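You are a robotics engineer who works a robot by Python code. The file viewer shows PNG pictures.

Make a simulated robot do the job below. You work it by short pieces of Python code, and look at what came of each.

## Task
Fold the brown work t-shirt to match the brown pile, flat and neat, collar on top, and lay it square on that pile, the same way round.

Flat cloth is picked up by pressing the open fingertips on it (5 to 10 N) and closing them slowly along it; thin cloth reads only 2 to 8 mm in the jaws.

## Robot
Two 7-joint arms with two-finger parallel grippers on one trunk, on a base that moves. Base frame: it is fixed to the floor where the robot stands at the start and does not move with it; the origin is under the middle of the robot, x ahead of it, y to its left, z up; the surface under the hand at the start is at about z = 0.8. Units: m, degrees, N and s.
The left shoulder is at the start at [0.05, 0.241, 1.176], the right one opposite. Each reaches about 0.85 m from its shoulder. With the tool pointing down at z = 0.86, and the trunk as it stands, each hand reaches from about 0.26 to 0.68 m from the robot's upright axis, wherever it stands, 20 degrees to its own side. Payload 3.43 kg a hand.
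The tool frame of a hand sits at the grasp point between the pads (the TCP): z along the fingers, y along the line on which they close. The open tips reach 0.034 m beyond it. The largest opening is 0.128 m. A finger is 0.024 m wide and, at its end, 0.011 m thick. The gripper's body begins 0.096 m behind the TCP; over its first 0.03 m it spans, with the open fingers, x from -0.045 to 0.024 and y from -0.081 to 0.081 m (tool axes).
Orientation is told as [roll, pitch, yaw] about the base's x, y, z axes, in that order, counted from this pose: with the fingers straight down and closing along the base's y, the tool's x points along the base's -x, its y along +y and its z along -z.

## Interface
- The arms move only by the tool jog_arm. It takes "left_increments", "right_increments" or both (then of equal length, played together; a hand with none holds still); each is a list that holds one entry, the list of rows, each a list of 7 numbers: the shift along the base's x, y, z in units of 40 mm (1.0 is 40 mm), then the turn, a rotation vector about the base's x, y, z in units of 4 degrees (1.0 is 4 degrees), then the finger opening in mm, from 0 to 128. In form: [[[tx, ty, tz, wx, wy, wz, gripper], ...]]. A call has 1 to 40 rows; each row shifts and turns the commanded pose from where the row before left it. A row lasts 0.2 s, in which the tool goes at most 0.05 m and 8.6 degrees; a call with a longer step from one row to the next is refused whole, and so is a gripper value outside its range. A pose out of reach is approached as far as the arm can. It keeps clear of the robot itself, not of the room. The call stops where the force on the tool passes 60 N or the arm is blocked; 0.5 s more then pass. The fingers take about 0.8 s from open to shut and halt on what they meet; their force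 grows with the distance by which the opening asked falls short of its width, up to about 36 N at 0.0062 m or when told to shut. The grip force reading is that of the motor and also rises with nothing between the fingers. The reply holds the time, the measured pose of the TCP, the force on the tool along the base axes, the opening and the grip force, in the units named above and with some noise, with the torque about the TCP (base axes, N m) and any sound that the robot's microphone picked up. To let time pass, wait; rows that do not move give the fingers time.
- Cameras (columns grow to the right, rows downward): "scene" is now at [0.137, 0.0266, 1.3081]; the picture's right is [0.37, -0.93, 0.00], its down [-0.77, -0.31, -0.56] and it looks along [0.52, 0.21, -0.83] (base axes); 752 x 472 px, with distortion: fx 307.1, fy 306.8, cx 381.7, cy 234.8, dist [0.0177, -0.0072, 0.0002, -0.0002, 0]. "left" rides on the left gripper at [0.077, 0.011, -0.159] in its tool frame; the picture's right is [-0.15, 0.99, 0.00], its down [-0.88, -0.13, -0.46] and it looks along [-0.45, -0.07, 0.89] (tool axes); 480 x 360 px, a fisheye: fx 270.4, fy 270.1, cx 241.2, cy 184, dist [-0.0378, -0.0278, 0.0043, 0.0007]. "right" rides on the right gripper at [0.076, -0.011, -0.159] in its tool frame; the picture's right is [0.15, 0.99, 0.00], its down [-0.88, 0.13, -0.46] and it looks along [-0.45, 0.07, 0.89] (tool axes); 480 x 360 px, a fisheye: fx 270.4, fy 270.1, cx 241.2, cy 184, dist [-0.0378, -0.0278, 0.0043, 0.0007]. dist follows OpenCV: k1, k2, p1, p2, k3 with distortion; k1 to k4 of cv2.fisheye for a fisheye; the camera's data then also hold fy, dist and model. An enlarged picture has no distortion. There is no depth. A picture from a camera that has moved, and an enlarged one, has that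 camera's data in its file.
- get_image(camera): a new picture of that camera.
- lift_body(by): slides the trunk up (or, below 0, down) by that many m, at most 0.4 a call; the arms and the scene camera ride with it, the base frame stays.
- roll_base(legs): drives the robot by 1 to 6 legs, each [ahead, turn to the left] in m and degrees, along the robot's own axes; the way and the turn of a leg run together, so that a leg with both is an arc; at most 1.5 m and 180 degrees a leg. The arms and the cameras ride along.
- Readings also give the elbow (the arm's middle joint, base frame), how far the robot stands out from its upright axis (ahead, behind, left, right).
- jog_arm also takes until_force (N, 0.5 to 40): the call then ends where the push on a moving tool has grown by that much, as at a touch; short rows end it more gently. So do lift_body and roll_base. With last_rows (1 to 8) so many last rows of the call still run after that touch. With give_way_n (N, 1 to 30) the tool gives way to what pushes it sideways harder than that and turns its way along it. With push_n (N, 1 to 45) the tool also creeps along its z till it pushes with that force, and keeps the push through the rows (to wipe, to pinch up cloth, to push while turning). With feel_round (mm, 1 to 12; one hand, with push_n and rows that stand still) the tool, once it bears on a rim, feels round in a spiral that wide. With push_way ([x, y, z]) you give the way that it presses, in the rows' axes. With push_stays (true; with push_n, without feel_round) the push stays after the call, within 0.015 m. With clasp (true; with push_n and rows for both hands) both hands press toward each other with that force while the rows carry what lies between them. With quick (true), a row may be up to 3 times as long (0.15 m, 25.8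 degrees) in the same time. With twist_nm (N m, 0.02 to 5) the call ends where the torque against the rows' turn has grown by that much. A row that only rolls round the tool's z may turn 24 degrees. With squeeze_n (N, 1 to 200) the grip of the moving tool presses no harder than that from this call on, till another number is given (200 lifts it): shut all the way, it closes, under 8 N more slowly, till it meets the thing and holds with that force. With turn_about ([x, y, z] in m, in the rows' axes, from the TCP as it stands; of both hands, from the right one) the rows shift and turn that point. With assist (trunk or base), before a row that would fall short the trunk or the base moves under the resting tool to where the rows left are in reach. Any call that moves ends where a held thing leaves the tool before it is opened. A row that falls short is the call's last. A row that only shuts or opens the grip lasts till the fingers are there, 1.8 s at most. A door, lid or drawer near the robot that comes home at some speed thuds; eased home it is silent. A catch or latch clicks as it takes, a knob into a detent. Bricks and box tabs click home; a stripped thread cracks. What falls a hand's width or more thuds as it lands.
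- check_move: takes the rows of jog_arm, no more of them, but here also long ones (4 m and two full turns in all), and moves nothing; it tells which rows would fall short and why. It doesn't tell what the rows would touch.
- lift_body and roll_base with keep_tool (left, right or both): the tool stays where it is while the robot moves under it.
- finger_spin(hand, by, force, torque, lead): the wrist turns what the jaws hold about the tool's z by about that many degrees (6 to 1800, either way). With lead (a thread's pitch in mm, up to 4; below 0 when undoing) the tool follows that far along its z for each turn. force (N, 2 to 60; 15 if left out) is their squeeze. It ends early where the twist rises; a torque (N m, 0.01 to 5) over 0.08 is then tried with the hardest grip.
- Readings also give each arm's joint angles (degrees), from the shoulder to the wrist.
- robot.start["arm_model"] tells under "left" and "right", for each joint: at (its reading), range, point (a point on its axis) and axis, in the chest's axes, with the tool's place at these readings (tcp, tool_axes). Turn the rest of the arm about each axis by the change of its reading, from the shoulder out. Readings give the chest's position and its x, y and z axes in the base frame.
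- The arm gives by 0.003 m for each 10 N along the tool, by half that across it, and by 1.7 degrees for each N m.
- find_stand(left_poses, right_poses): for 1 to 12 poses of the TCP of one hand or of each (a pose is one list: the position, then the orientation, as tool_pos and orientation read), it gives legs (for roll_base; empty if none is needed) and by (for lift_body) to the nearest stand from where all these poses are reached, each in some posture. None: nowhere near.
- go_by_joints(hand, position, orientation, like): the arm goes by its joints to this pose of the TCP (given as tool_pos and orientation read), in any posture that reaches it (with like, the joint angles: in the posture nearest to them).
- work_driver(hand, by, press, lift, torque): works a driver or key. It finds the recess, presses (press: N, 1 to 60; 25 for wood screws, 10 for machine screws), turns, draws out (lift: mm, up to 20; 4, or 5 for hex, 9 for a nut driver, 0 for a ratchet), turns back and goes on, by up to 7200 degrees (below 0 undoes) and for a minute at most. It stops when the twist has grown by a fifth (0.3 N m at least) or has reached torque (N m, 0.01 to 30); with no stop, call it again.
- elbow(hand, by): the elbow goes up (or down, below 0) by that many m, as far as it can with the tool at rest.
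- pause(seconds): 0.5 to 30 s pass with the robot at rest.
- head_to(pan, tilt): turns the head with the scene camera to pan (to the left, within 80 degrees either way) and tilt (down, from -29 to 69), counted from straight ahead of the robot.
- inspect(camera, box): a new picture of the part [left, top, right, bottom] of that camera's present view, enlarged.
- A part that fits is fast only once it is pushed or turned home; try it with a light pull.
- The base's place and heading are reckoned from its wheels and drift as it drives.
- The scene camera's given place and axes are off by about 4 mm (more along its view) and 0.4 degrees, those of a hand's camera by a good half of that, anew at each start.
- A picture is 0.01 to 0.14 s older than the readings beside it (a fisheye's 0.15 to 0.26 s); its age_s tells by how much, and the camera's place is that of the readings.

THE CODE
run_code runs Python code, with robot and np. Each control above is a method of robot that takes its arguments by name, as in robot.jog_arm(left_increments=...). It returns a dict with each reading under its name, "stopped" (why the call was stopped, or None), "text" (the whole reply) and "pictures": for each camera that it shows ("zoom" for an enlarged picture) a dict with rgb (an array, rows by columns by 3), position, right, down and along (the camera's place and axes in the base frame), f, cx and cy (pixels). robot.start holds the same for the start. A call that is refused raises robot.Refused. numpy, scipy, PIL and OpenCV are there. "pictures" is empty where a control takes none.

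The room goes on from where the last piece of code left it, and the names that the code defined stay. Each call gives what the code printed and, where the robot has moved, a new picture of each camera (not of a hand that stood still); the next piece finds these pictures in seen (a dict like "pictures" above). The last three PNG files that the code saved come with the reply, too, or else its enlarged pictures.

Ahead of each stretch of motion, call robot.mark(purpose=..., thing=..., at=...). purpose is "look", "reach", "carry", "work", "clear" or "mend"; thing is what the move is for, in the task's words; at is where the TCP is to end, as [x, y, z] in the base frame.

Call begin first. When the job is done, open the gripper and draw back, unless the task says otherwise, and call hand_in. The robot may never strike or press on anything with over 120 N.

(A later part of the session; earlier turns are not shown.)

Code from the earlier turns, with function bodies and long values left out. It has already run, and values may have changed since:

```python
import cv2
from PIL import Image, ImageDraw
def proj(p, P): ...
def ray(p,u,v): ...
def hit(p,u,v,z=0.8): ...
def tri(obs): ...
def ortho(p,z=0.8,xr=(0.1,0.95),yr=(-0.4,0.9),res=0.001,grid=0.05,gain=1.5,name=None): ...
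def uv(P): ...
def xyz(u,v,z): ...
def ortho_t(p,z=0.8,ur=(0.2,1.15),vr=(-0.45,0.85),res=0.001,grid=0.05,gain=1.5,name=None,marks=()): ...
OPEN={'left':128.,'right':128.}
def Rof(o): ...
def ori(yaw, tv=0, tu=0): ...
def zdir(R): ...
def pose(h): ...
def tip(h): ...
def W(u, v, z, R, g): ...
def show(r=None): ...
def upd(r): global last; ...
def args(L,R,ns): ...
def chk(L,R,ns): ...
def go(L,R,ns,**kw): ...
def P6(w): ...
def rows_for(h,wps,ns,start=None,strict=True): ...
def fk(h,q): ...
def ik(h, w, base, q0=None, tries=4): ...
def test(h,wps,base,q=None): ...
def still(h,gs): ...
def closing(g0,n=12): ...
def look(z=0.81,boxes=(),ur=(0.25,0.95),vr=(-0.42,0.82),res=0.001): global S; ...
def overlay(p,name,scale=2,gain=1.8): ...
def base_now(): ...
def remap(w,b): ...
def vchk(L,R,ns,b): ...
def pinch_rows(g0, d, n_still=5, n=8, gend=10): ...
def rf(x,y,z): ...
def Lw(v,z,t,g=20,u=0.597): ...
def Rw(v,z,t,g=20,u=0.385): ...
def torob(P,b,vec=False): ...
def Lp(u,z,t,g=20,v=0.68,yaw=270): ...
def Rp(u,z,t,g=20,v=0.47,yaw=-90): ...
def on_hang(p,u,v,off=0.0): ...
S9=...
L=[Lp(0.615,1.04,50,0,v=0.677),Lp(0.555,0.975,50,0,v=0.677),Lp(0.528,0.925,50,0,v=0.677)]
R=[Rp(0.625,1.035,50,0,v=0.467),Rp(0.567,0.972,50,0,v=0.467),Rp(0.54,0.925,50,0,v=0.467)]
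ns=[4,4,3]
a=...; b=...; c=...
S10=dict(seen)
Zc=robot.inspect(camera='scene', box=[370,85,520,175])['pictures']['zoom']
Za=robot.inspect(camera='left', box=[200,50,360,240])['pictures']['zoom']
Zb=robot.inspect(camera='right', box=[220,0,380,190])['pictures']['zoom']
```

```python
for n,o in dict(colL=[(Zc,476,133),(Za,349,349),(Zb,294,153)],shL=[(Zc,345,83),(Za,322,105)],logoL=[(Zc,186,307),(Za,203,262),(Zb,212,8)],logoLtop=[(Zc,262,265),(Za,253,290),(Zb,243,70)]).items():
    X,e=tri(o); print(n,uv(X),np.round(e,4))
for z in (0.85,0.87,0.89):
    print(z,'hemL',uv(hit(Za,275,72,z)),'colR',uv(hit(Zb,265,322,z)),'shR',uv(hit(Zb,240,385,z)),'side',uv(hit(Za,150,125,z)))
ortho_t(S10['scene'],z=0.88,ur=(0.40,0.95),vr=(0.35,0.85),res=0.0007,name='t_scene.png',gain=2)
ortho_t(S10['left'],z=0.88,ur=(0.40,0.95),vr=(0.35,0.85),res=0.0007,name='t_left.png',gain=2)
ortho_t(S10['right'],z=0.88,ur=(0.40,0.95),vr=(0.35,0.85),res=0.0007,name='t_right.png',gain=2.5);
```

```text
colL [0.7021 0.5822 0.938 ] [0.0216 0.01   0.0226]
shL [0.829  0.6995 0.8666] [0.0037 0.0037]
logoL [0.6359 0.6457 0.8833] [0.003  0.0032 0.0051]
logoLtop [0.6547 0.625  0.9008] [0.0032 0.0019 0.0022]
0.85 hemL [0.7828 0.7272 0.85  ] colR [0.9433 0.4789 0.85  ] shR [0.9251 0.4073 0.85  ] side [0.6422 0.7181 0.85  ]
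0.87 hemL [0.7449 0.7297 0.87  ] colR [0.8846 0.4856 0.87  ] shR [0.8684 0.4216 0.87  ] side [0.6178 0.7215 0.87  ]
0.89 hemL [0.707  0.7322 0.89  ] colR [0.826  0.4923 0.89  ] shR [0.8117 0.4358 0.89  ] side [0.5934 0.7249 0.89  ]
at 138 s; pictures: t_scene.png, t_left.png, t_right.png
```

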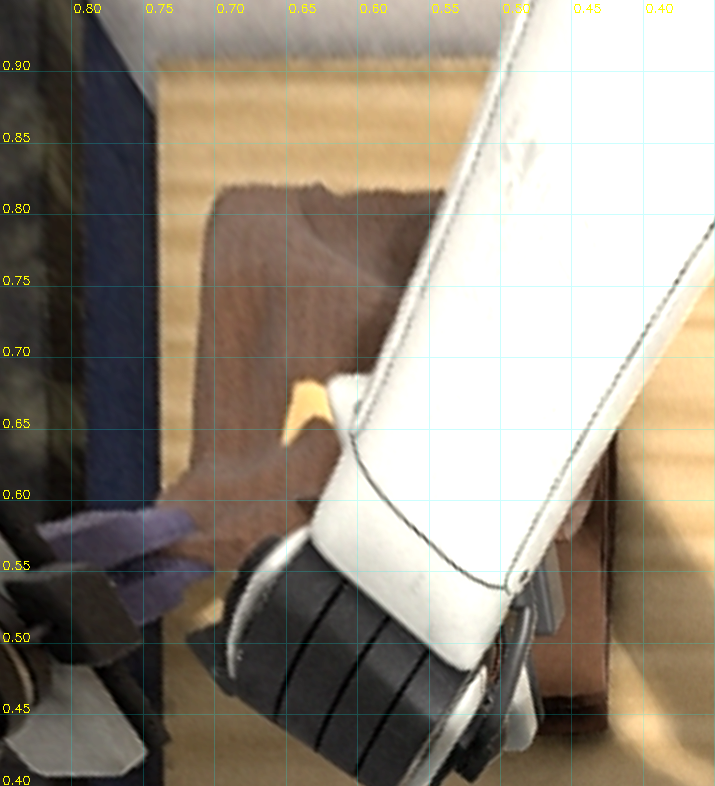

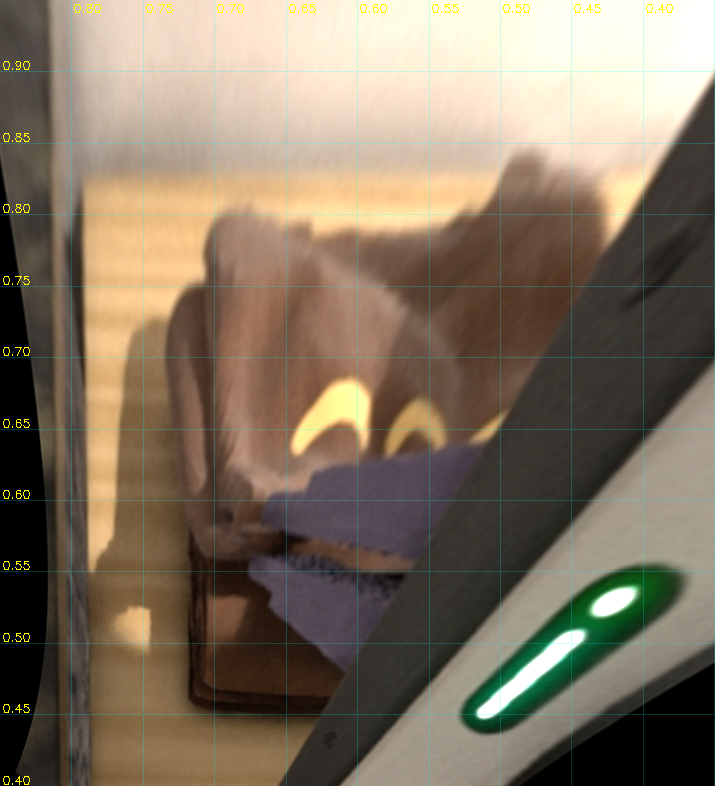

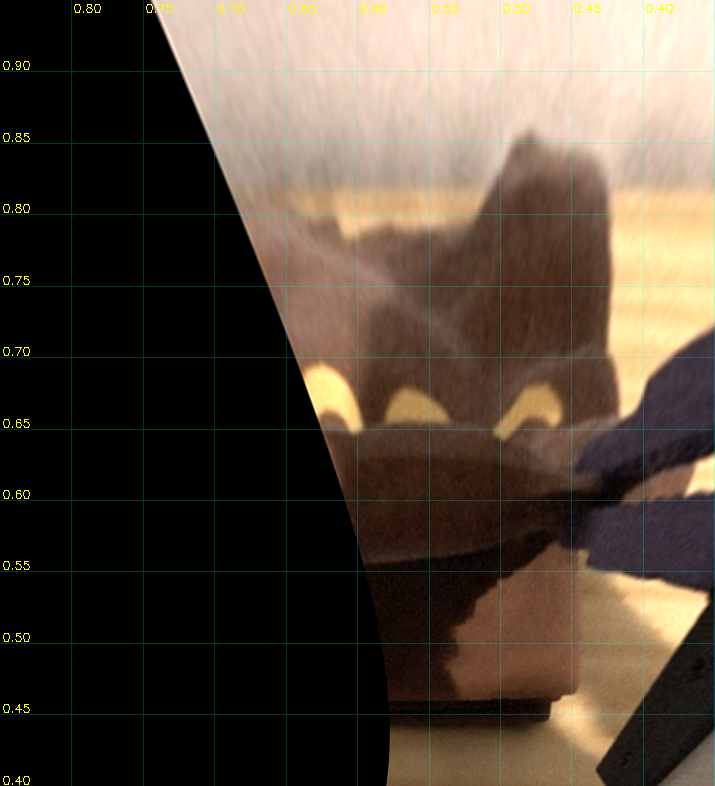

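```python
L=[Lp(0.508,0.898,51,0,v=0.677),Lp(0.499,0.879,52,0,v=0.677)]
R=[Rp(0.521,0.898,51,0,v=0.467),Rp(0.512,0.879,52,0,v=0.467)]
ns=[3,3]
c=chk(L,R,ns)
if 'every row is in reach' in c['text']:
    robot.mark(purpose='carry',thing='folded brown t-shirt onto the brown pile',at=list(map(float,L[-1][0])))
    go(L,R,ns)
    S11={k:robot.get_image(camera=k)['pictures'][k] for k in ('scene','left','right')}
    ortho_t(S11['scene'],z=0.875,ur=(0.40,0.95),vr=(0.35,0.85),res=0.0007,name='t_scene.png',gain=2)
    Za=robot.inspect(camera='left', box=[120,30,400,250])['pictures']['zoom']
    Zb=robot.inspect(camera='right', box=[130,0,400,230])['pictures']['zoom']
    for n,z in zip('bc',(Za,Zb)): Image.fromarray(np.clip(z['rgb']*1.3,0,255).astype(np.uint8)).save(n+'.png')
```

```text
every row is in reach
t 142.1 stopped None base [0.0136, 0.2968, 32.7] chest [0.0158, 0.2963, 1.1755]
left tip [0.4992 0.6774 0.8792] ori [51.9, 0.2, -76.0] F [2.1, -0.4, -0.2] open 0.0078 gf 13.9 q [77.4, 74.3, -104.7, 128.1, -161.9, 39.3, 161.2]
right tip [0.5119 0.4665 0.8797] ori [52.2, 0.2, -76.4] F [3.1, 0.3, 1.7] open 0.0082 gf 35.5 q [99.3, -17.2, -120.6, 99.5, -122.1, 95.1, 51.8]
at 145 s; pictures: scene, right, left, t_scene.png, b.png, c.png
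```

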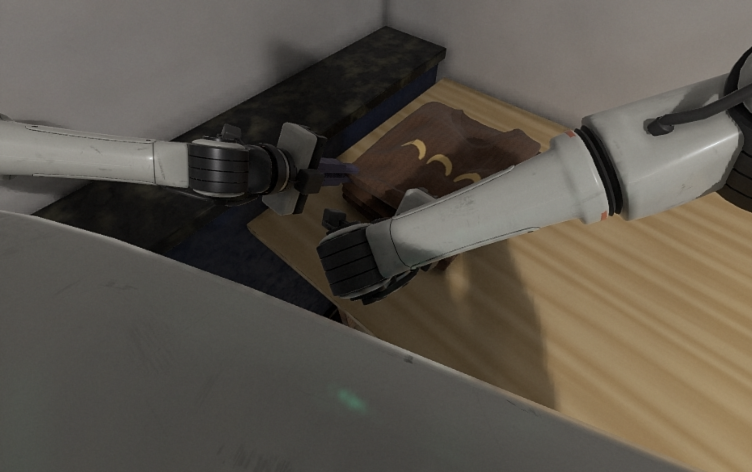

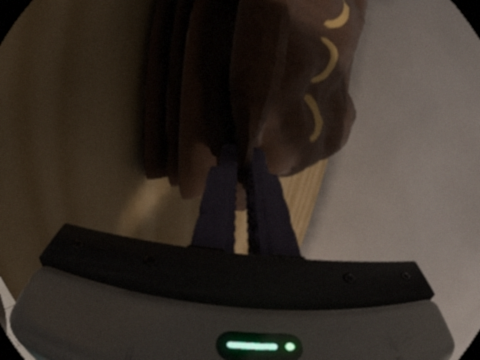

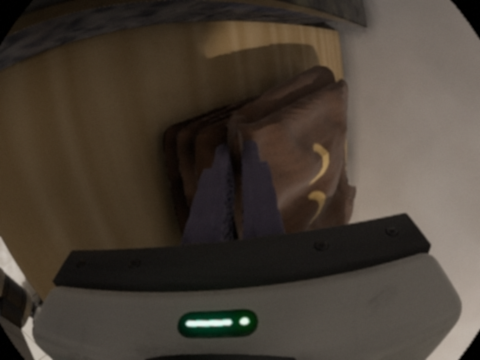

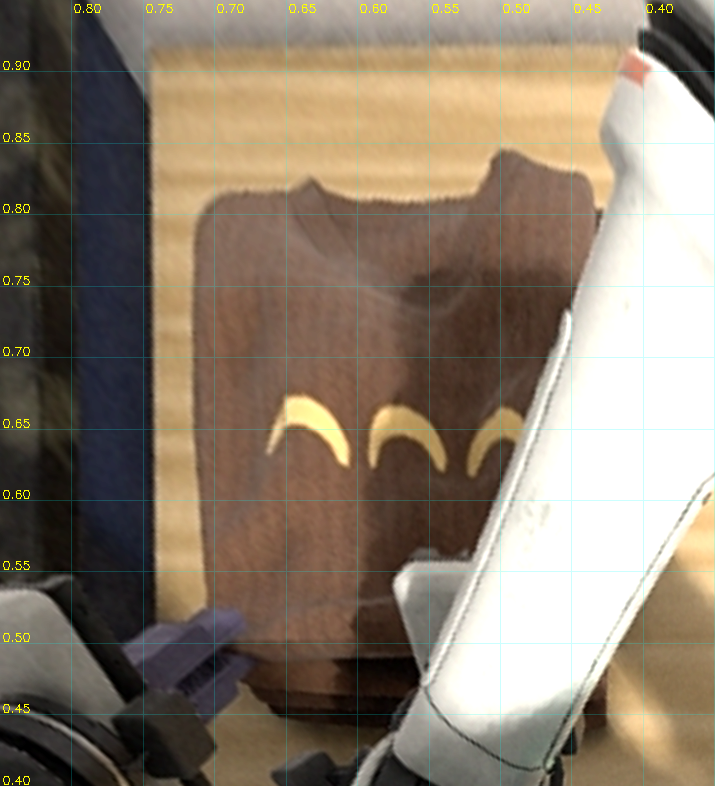

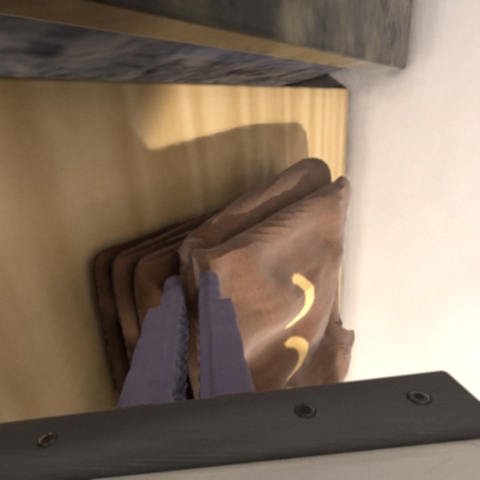

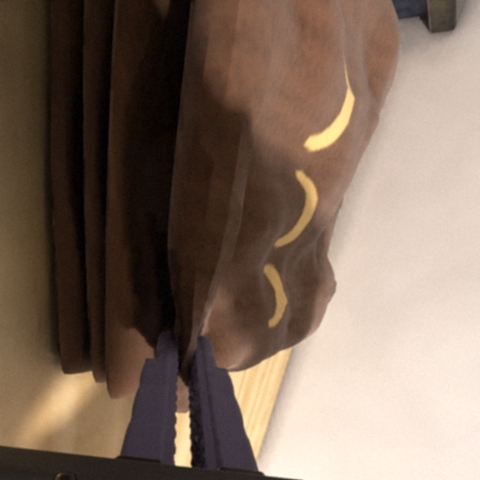

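```python
L=[Lp(0.498,0.878,51,0,v=0.677),Lp(0.498,0.878,51,26,v=0.677),Lp(0.445,0.879,38,26,v=0.677),Lp(0.41,0.95,22,40,v=0.675)]
R=[Rp(0.507,0.878,51,0,v=0.467),Rp(0.507,0.878,51,26,v=0.467),Rp(0.452,0.879,37,26,v=0.467),Rp(0.43,0.95,20,40,v=0.30)]
ns=[1,1,5,6]
a=args(L,R,ns)
a['left_increments'][0][1]=[0,0,0,0,0,0,26.]; a['right_increments'][0][1]=[0,0,0,0,0,0,26.]
t=robot.check_move(**a)['text']; print(t)
if 'every row is in reach' in t:
    robot.mark(purpose='clear',thing='let go of the brown t-shirt on the pile',at=list(map(float,L[-1][0])))
    upd(robot.jog_arm(**a)); OPEN['left']=40; OPEN['right']=40
    S12={k:robot.get_image(camera=k)['pictures'][k] for k in ('scene','left','right')}
    Zc=robot.inspect(camera='scene', box=[325,85,565,285])['pictures']['zoom']
    ortho_t(Zc,z=0.875,ur=(0.40,0.92),vr=(0.35,0.80),res=0.0007,name='t_scene.png',gain=1.3)
    Image.fromarray(np.clip(Zc['rgb']*1.3,0,255).astype(np.uint8)).save('a.png')
```

```text
every row is in reach
t 152.4 stopped None base [0.0136, 0.2968, 32.7] chest [0.0157, 0.2962, 1.1756]
left tip [0.4096 0.6752 0.9499] ori [21.8, -0.2, -76.5] F [1.0, -0.4, -0.3] open 0.0407 gf 0.0 q [95.9, 74.7, -91.0, 129.8, -98.8, 74.9, 127.8]
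right tip [0.4297 0.2996 0.9495] ori [20.3, 0.2, -76.3] F [1.2, 0.8, -0.1] open 0.0401 gf 0.1 q [106.4, 24.0, -96.8, 137.0, -95.2, 92.2, 41.0]
at 152 s; pictures: scene, right, left, t_scene.png, a.png
```

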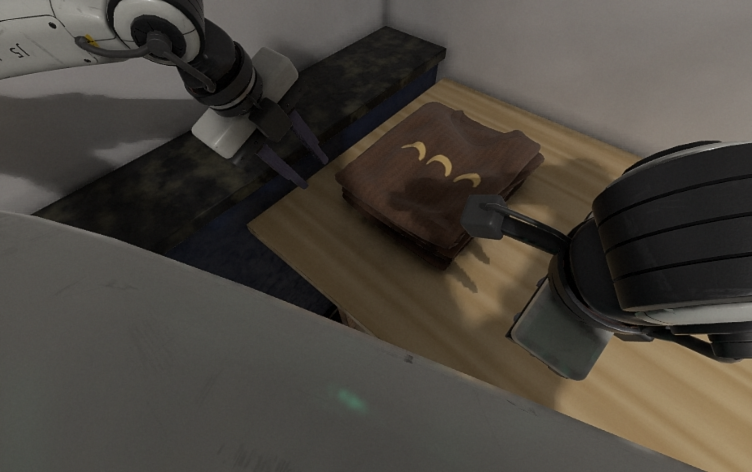

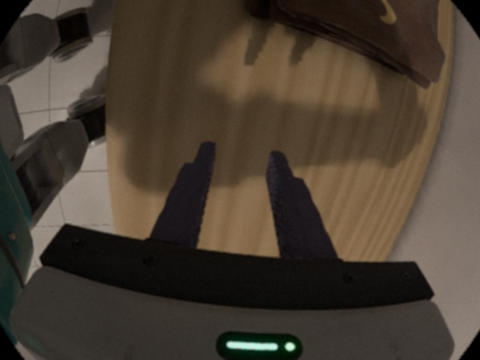

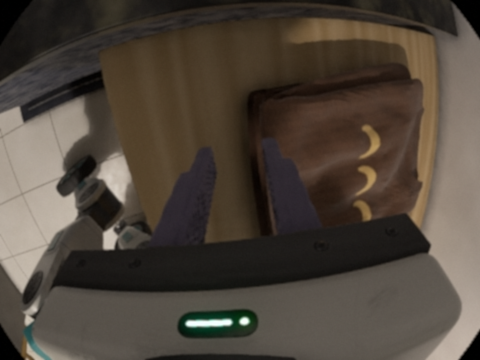

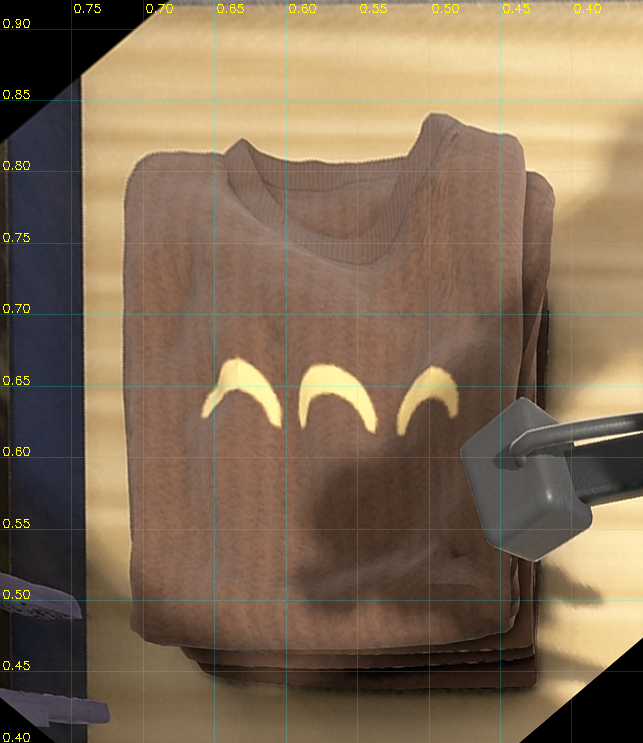

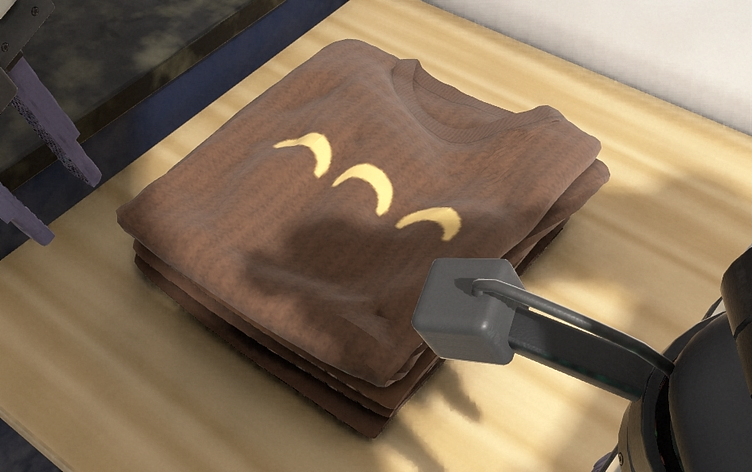

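```python
Za=robot.inspect(camera='left', box=[240,45,440,245])['pictures']['zoom']
Zb=robot.inspect(camera='right', box=[235,0,455,100])['pictures']['zoom']
Zd=robot.inspect(camera='scene', box=[440,100,560,200])['pictures']['zoom']
for n,z in zip('abc',(Za,Zb,Zd)): Image.fromarray(cv2.resize(np.clip(z['rgb']*1.3,0,255).astype(np.uint8),None,fx=1.5 if n!='c' else 1,fy=1.5 if n!='c' else 1,interpolation=cv2.INTER_CUBIC)).save(n+'.png')
```

```text
at 152 s; pictures: a.png, b.png, c.png
```

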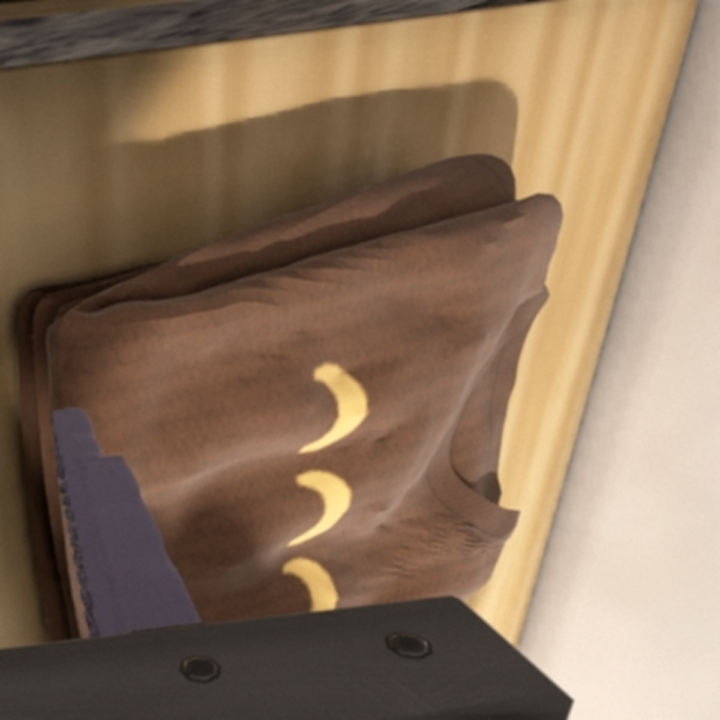

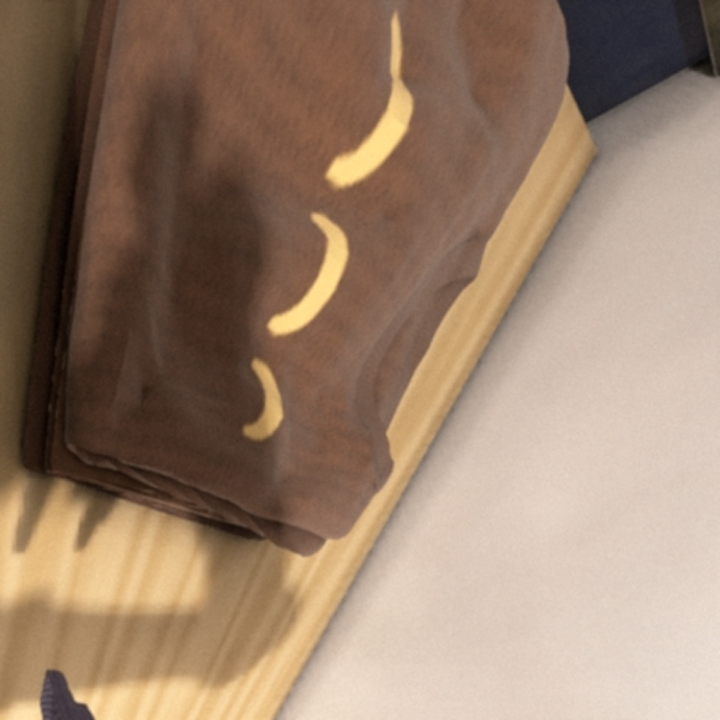

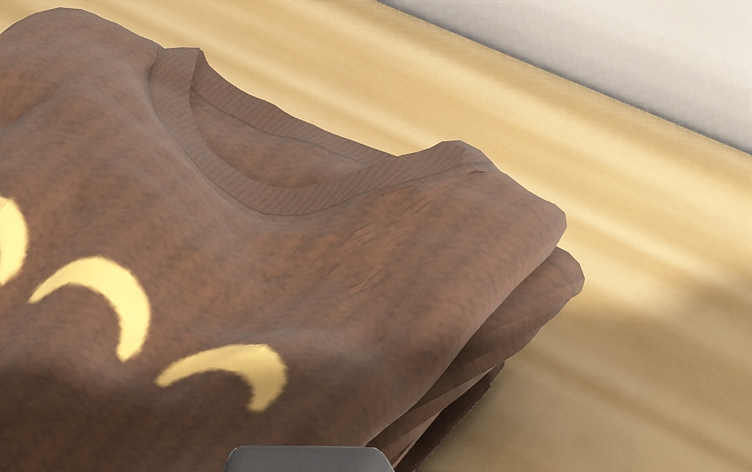

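```python
A=lambda x,y:(Za,x/1.5,y/1.5); B=lambda x,y:(Zb,x/1.5,y/1.5)
pts=dict(l1a=[(Zc,273,148),A(315,375),B(395,12)],l1b=[(Zc,319,178),A(299,453),B(332,183)],l2a=[(Zc,332,186),A(296,478),B(312,215)],l2b=[(Zc,381,215),A(288,546),B(272,330)],
 l3a=[(Zc,395,228),A(283,570),B(254,360)],l3b=[(Zc,447,240),B(244,432)],colL=[(Zd,200,49),A(548,290)],colR=[(Zd,462,141),A(519,512),B(392,465)],shL=[(Zc,347,40),A(555,200)],shR=[(Zd,564,215),B(342,537)],hemR=[(Zd,583,280),B(308,556)],
 nearL=[(Zc,117,217),A(55,320)],nearR=[(Zc,383,386),B(72,447)],pileNR=[(Zc,388,416),B(52,473)])
for n,o in pts.items():
    X,e=tri(o); print(n,uv(X),np.round(e,4))
for z in (0.855,0.865): print('hemL',uv(hit(Za,490/1.5,155/1.5,z)),uv(hit(Za,300/1.5,210/1.5,z)))
```

```text
l1a [0.6098 0.644  0.8896] [0.0024 0.0028 0.0019]
l1b [0.6144 0.5959 0.8811] [0.0028 0.0049 0.0047]
l2a [0.6109 0.5815 0.8818] [0.0031 0.0036 0.0022]
l2b [0.6133 0.5329 0.8783] [0.0028 0.0046 0.0035]
l3a [0.6092 0.5166 0.8777] [0.0027 0.0032 0.0025]
l3b [0.6434 0.4845 0.8618] [0.0007 0.0007]
colL [0.8449 0.6395 0.8555] [0.0034 0.0034]
colR [0.8176 0.4923 0.8863] [0.0039 0.0035 0.0009]
shL [0.7999 0.6999 0.8741] [0.0036 0.0036]
shR [0.8277 0.4355 0.8711] [0.0031 0.0031]
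hemR [0.8066 0.4127 0.8602] [0.0028 0.0028]
nearL [0.4706 0.6989 0.8783] [0.0023 0.0023]
nearR [0.5    0.4484 0.8421] [0.0019 0.0019]
pileNR [0.507  0.438  0.7984] [0.0025 0.0025]
hemL [0.7593 0.7287 0.855 ] [0.6234 0.7205 0.855 ]
hemL [0.7446 0.7295 0.865 ] [0.6135 0.7216 0.865 ]
at 152 s; pictures: none, as the robot has not moved
```

```python
i1=ortho_t(S9['left'],z=0.846,ur=(0.55,0.87),vr=(0.62,0.80),res=0.0005,grid=0.02,gain=2.2)
i2=ortho_t(S12['left'],z=0.858,ur=(0.55,0.87),vr=(0.62,0.80),res=0.0005,grid=0.02,gain=2.0)
Image.fromarray(np.hstack([i1,i2])).save('a.png')
i1=ortho_t(S9['scene'],z=0.848,ur=(0.55,0.87),vr=(0.34,0.52),res=0.0005,grid=0.02,gain=2.0)
i2=ortho_t(Zd,z=0.86,ur=(0.55,0.87),vr=(0.34,0.52),res=0.0005,grid=0.02,gain=1.3)
i3=ortho_t(S12['right'],z=0.86,ur=(0.55,0.87),vr=(0.34,0.52),res=0.0005,grid=0.02,gain=2.2)
Image.fromarray(np.hstack([i1,i2,i3])).save('b.png')
print(uv(S9['left']['position']),uv(S12['left']['position']),uv(S12['right']['position']),uv(S12['scene']['position']))
print('counter edge',[uv(tri([(S12['scene'],445,47),(S9['left'],106,60)])[0])])
```

```text
[0.6695 0.7533 1.2455] [0.349  0.7522 1.1338] [0.3525 0.3751 1.1267] [0.2065 0.3532 1.308 ]
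counter edge [array([1.0089, 0.8071, 0.8977])]
at 152 s; pictures: a.png, b.png
```

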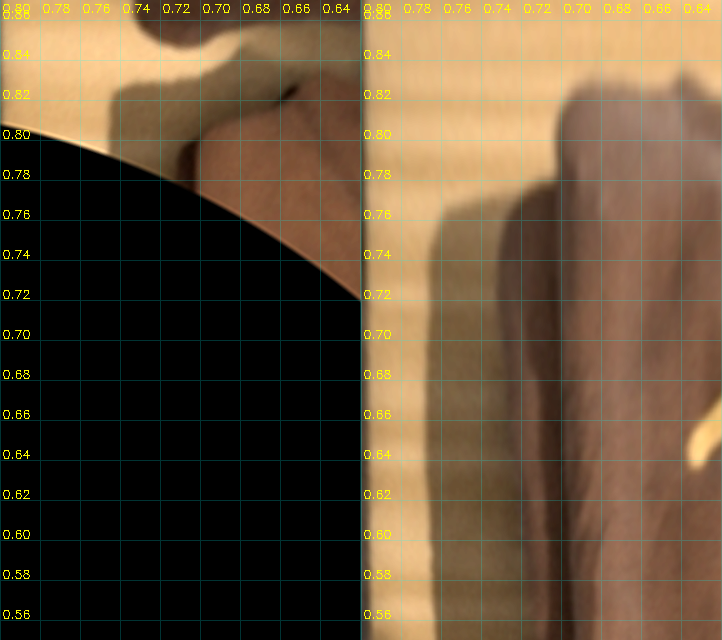

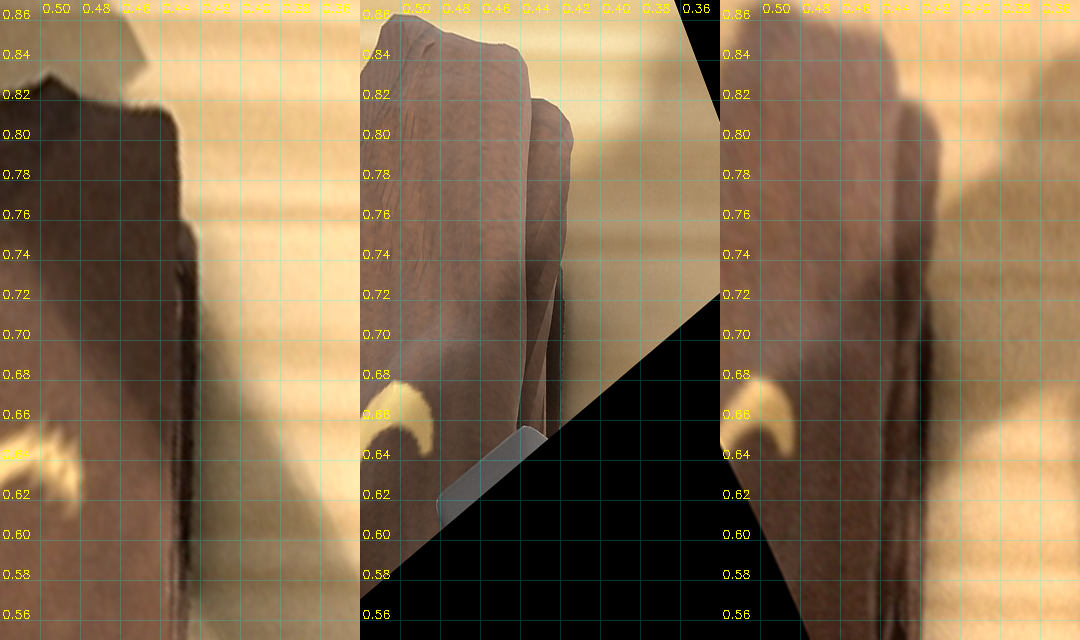

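```python
def Ln(u,v,z,t=35,g=4): return W(u,v,z,ori(270,t,0),g)
def Rn(u,v,z,t=22,g=4): return W(u,v,z,ori(-90,t,10),g)
L=[Ln(0.66,0.742,0.925,34,10),Ln(0.722,0.748,0.854)]; R=[Rn(0.72,0.372,0.91,22,10),Rn(0.783,0.385,0.854)]
ns=[8,4]
t=vchk(L+[Ln(0.722,0.714,0.854)],R+[Rn(0.783,0.419,0.854)],ns+[3],base_now()); print(t)
if 'every row is in reach' in t:
    robot.mark(purpose='reach',thing='jutting hem corners of the brown t-shirt',at=list(map(float,L[-1][0])))
    go(L,R,ns)
    Za=robot.inspect(camera='left', box=[110,50,370,250])['pictures']['zoom']
    Zb=robot.inspect(camera='right', box=[110,10,370,210])['pictures']['zoom']
    Zc=robot.inspect(camera='scene', box=[330,50,610,280])['pictures']['zoom']
```

```text
every row is in reach
t 155.5 stopped None base [0.0136, 0.2968, 32.7] chest [0.0158, 0.2962, 1.1749]
left tip [0.7217 0.7476 0.8537] ori [35.0, -0.1, -76.1] F [2.4, -0.8, 0.8] open 0.0032 gf 0.1 q [80.6, 30.1, -91.9, 52.3, -95.6, 44.9, 95.6]
right tip [0.7836 0.3855 0.8539] ori [21.8, 9.9, -76.2] F [0.9, -1.2, 0.1] open 0.0042 gf 0.0 q [87.0, 17.8, -100.0, 59.3, -102.9, 60.7, -22.4]
at 156 s; pictures: scene, right, left, 219_zoom.png, 220_zoom.png, 221_zoom.png
```

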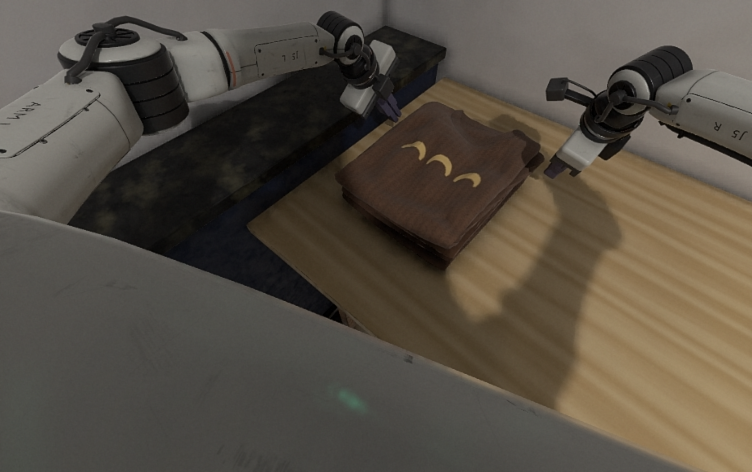

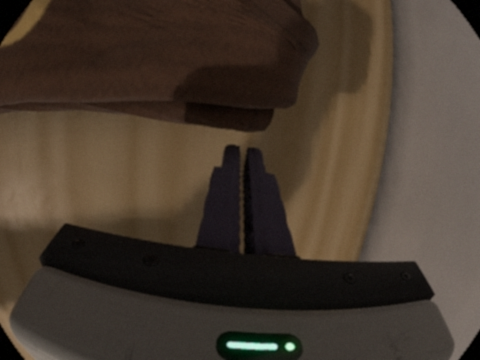

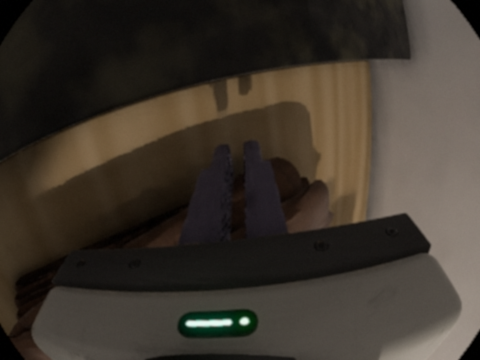

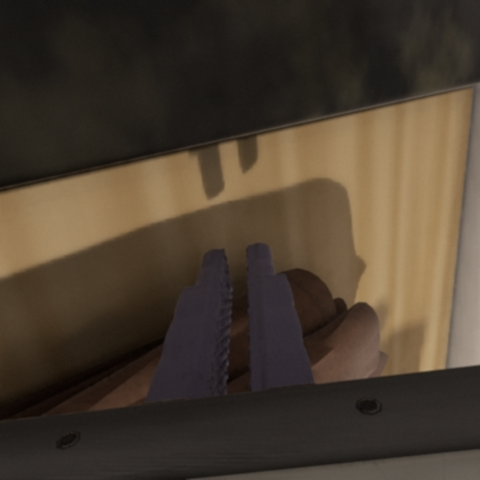

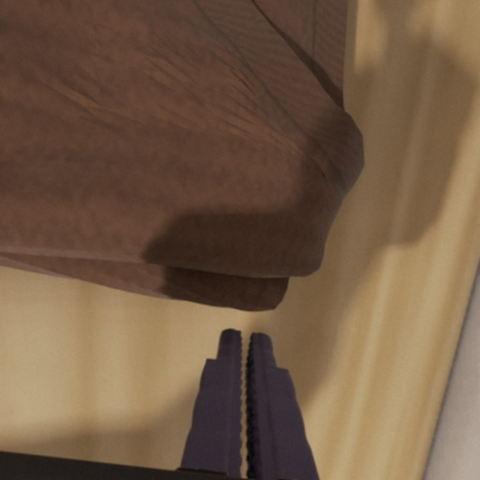

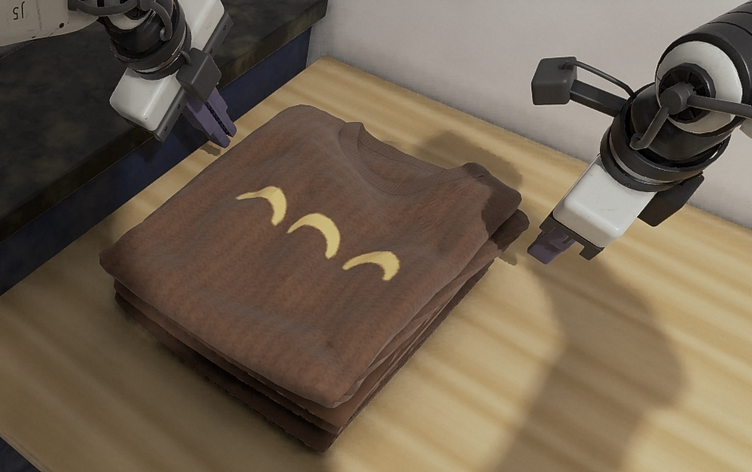

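```python
S13=dict(seen)
X,e=tri([(Za,303,270),(S12['left'],401,63)]); print('hemL',uv(X),e)
X,e=tri([(Za,372,305),(S12['left'],421,80)]); print('shL',uv(X),e)
X,e=tri([(Zb,280,306),(Zd,583,280)]); print('hemR',uv(X),e)
X,e=tri([(Zb,318,270),(Zd,564,215)]); print('shR',uv(X),e)
X,e=tri([(Zb,363,155),(Zd,462,141)]); print('colR',uv(X),e)
ims=[]
for z in (0.83,0.845,0.86):
    i1=ortho_t(S12['left'],z=z,ur=(0.60,0.86),vr=(0.66,0.78),res=0.0006,grid=0.02,gain=2.2)
    i2=ortho_t(S13['left'],z=z,ur=(0.60,0.86),vr=(0.66,0.78),res=0.0006,grid=0.02,gain=2.6)
    ims+= [i1,i2]
Image.fromarray(np.hstack(ims)).save('a.png')
```

```text
hemL [0.7697 0.7297 0.8453] [0.0011283645716256608, 0.0011283645716255056]
shL [0.8009 0.7014 0.8714] [0.0009565441988098416, 0.0009565441988099507]
hemR [0.7958 0.4129 0.8695] [0.0014931523882627162, 0.0014931523882624898]
shR [0.8023 0.433  0.8898] [0.0021722141334262817, 0.0021722141334263273]
colR [0.8229 0.4878 0.8856] [0.005346822065340269, 0.005346822065340548]
at 156 s; pictures: a.png
```

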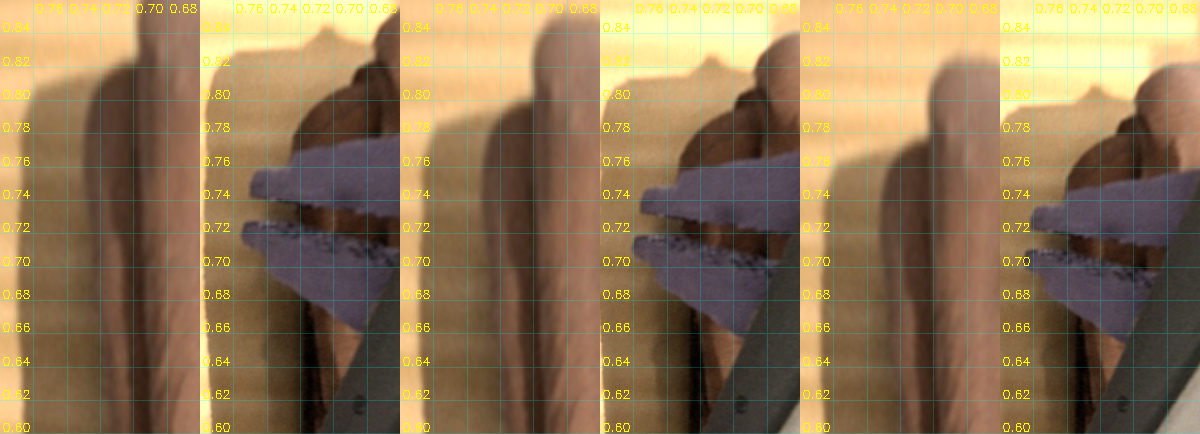

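```python
g=OPEN['left']
L=[Ln(0.742,0.747,0.838,38),Ln(0.742,0.730,0.843,38),Ln(0.742,0.711,0.859,38),Ln(0.742,0.711,0.859,38),Ln(0.735,0.742,0.875,37)]
R=[Rn(0.785,0.392,0.858),Rn(0.785,0.408,0.858),Rn(0.785,0.424,0.859),Rn(0.785,0.424,0.859),Rn(0.78,0.39,0.868)]
ns=[3,3,4,1,3]
c=chk(L,R,ns)
if 'every row is in reach' in c['text']:
    robot.mark(purpose='work',thing='nudge the hem corners of the brown t-shirt flush with the pile',at=list(map(float,L[2][0])))
    go(L,R,ns,until_force=10)
    Za=robot.inspect(camera='left', box=[110,80,370,280])['pictures']['zoom']
    Zb=robot.inspect(camera='right', box=[110,10,370,210])['pictures']['zoom']
    Zc=robot.inspect(camera='scene', box=[330,70,590,280])['pictures']['zoom']
```

```text
every row is in reach
t 158.9 stopped stopped in row 10 (left hand): the force on the tool changed by as much as was asked; the commanded pose now lies on the row's line, as far along as the tool got base [0.0136, 0.2969, 32.7] chest [0.0155, 0.2963, 1.175]
left tip [0.7405 0.7219 0.8542] ori [37.9, 0.7, -75.4] F [0.1, 1.8, 2.5] open 0.0029 gf 0.0 q [80.5, 27.4, -93.4, 53.5, -101.1, 41.5, 103.2]
right tip [0.7854 0.4155 0.8587] ori [22.0, 9.6, -76.7] F [1.8, -1.6, 0.6] open 0.0042 gf 0.1 q [86.9, 11.2, -99.4, 51.5, -102.3, 61.8, -23.5]
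at 159 s; pictures: scene, right, left, 225_zoom.png, 226_zoom.png, 227_zoom.png
```

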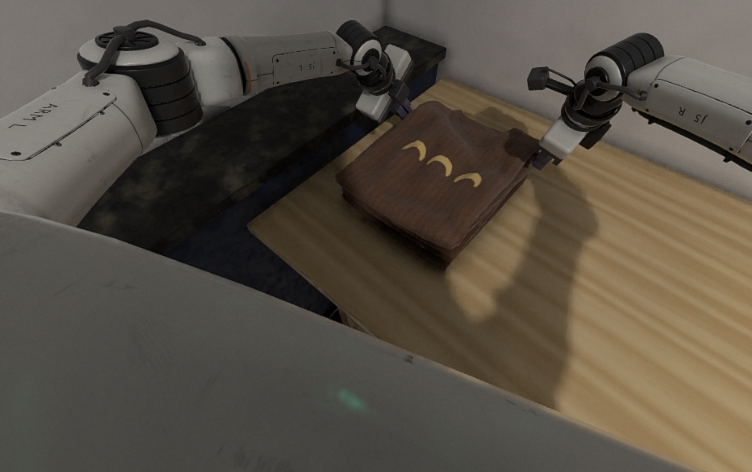

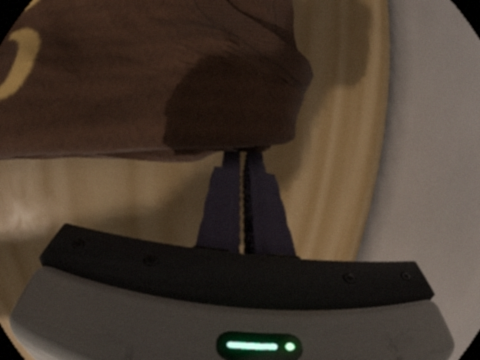

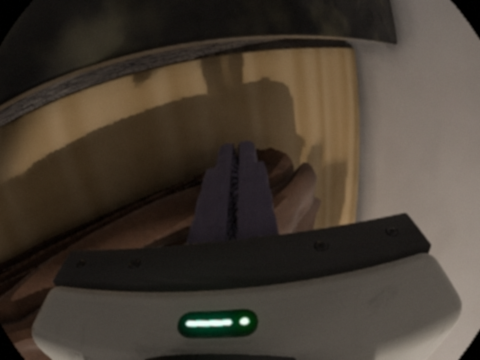

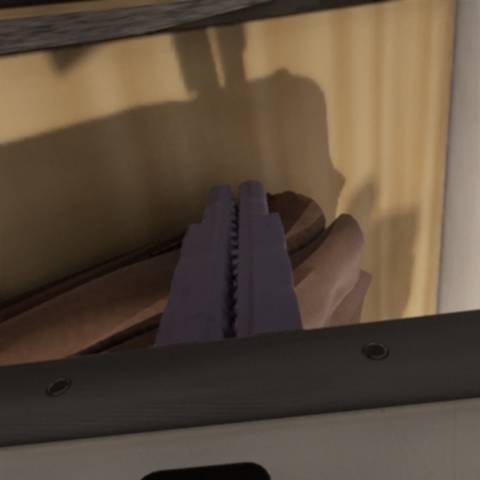

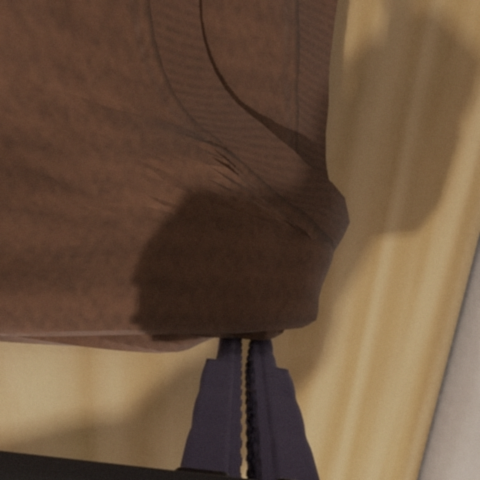

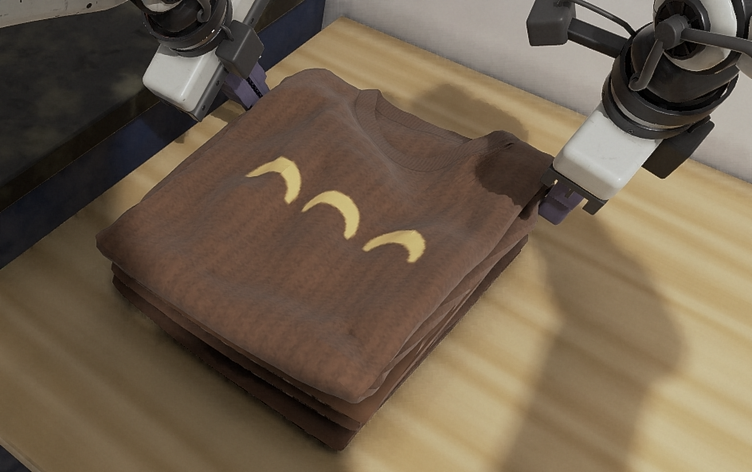

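```python
for z in (0.845,0.855,0.865): print(z,uv(hit(Za,290,192,z)),uv(hit(Za,180,245,z)),uv(hit(Za,60,300,z)))
L=[Ln(0.735,0.742,0.866,37,4),Ln(0.60,0.74,0.965,30,30)]
R=[Rn(0.78,0.392,0.866,22,4),Rn(0.66,0.34,0.96,22,30)]
ns=[3,6]
c=chk(L,R,ns)
if 'every row is in reach' in c['text']:
    robot.mark(purpose='clear',thing='draw back from the brown pile',at=list(map(float,L[-1][0])))
    go(L,R,ns)
    S14={k:robot.get_image(camera=k)['pictures'][k] for k in ('scene','left','right')}
    Zc=robot.inspect(camera='scene', box=[325,85,565,285])['pictures']['zoom']
    i1=ortho_t(S14['left'],z=0.858,ur=(0.42,0.90),vr=(0.56,0.80),res=0.0007,grid=0.02,gain=2.2)
    i2=ortho_t(S14['right'],z=0.865,ur=(0.42,0.90),vr=(0.34,0.58),res=0.0007,grid=0.02,gain=2.2)
    Image.fromarray(np.hstack([i1,i2])).save('b.png')
    ortho_t(Zc,z=0.875,ur=(0.40,0.92),vr=(0.35,0.80),res=0.0007,name='t_scene.png',gain=1.3)
    Image.fromarray(np.clip(Zc['rgb']*1.3,0,255).astype(np.uint8)).save('a.png')
```

```text
0.845 [0.7807 0.7164 0.845 ] [0.7082 0.713  0.845 ] [0.6505 0.7114 0.845 ]
0.855 [0.7718 0.7211 0.855 ] [0.7036 0.7178 0.855 ] [0.6493 0.7163 0.855 ]
0.865 [0.7629 0.7257 0.865 ] [0.6989 0.7226 0.865 ] [0.6481 0.7212 0.865 ]
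every row is in reach
t 161.7 stopped None base [0.0136, 0.2968, 32.7] chest [0.0158, 0.2963, 1.1749]
left tip [0.6001 0.7401 0.9646] ori [30.0, 0.0, -76.2] F [1.2, 0.4, -0.2] open 0.03 gf 0.1 q [93.5, 52.5, -90.8, 89.5, -98.0, 63.6, 110.6]
right tip [0.6592 0.3401 0.9595] ori [22.0, 10.4, -76.1] F [1.1, -0.1, 1.7] open 0.0302 gf 0.0 q [100.0, 35.8, -97.2, 102.1, -103.9, 75.5, -0.6]
at 162 s; pictures: scene, right, left, b.png, t_scene.png, a.png
```

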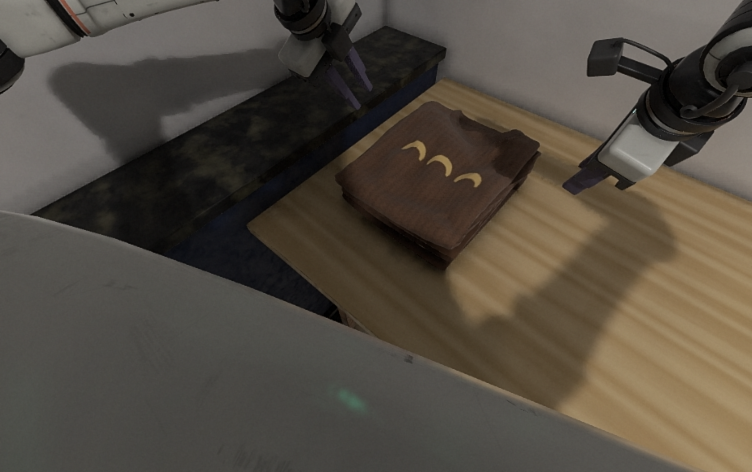

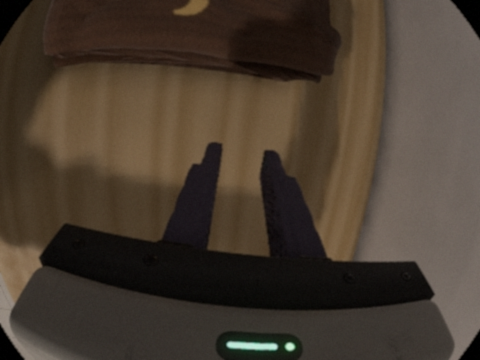

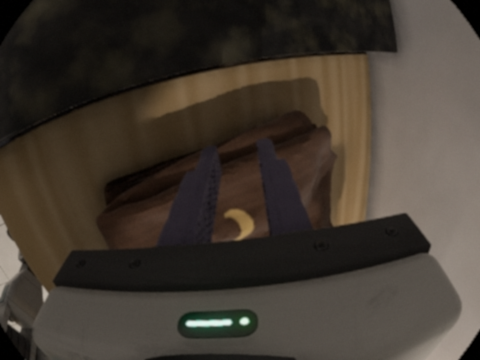

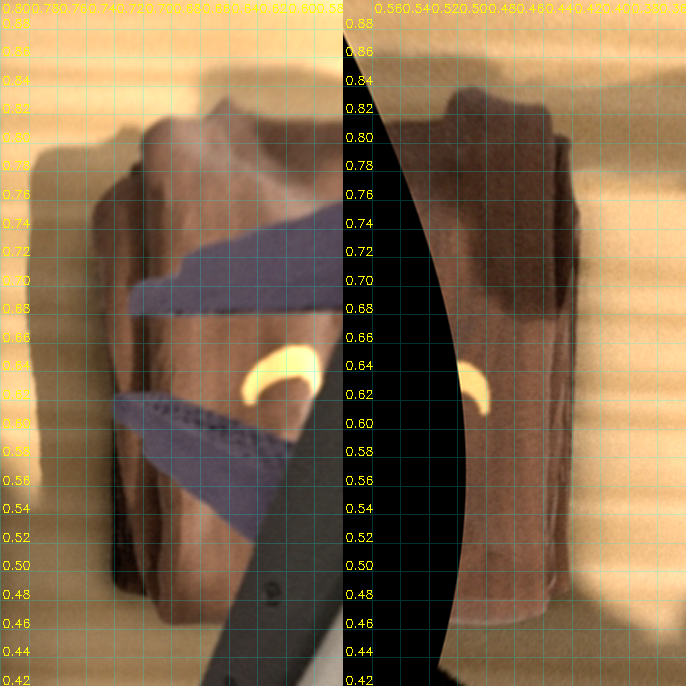

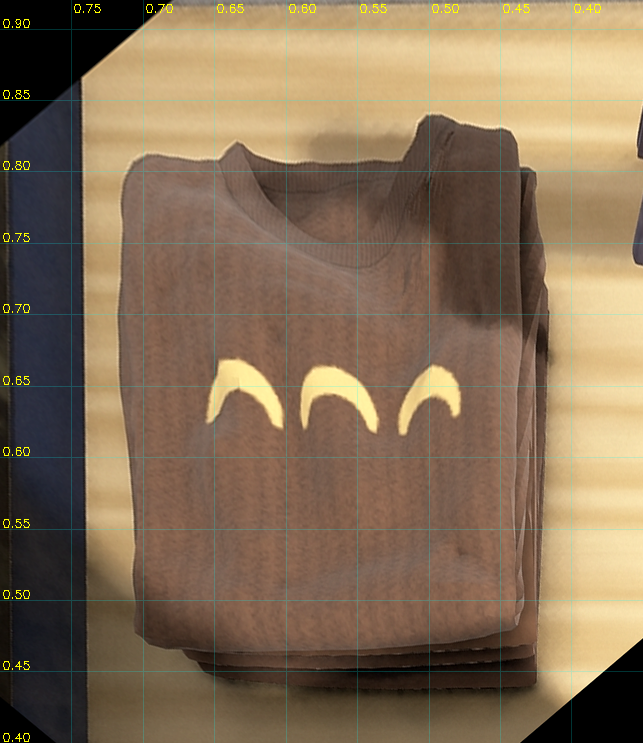

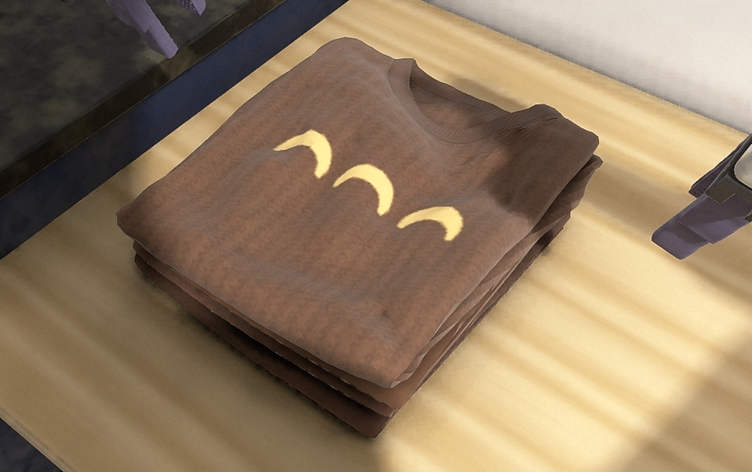

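```python
Za=robot.inspect(camera='left', box=[85,85,345,255])['pictures']['zoom']
Zb=robot.inspect(camera='right', box=[35,0,355,110])['pictures']['zoom']
Image.fromarray(cv2.resize(np.clip(Za['rgb']*1.3,0,255).astype(np.uint8),None,fx=2,fy=2,interpolation=cv2.INTER_CUBIC)).save('a.png')
Image.fromarray(cv2.resize(np.clip(Zb['rgb']*1.3,0,255).astype(np.uint8),None,fx=2,fy=2,interpolation=cv2.INTER_CUBIC)).save('b.png')
for z in (0.84,0.85,0.86): print(z,[np.round(uv(hit(S14['left'],*p,z))[:2],3) for p in [(297,111),(265,121),(230,139),(180,158),(108,184)]])
print(uv(S14['left']['position']))
d=np.abs(S14['scene']['rgb'].astype(int)-S9['scene']['rgb'].astype(int)).sum(2)
Image.fromarray(np.hstack([cv2.resize(np.clip(p['scene']['rgb'][90:290,325:565]*2.0,0,255).astype(np.uint8),None,fx=2.5,fy=2.5,interpolation=cv2.INTER_CUBIC) for p in (S9,S14)])).save('c.png')
```

```text
0.84 [array([0.767, 0.728]), array([0.709, 0.726]), array([0.653, 0.716]), array([0.584, 0.713]), array([0.492, 0.713])]
0.85 [array([0.758, 0.731]), array([0.702, 0.729]), array([0.648, 0.719]), array([0.582, 0.716]), array([0.493, 0.717])]
0.86 [array([0.75 , 0.734]), array([0.696, 0.732]), array([0.643, 0.723]), array([0.579, 0.72 ]), array([0.494, 0.72 ])]
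[0.5135 0.8161 1.1381]
at 162 s; pictures: a.png, b.png, c.png
```

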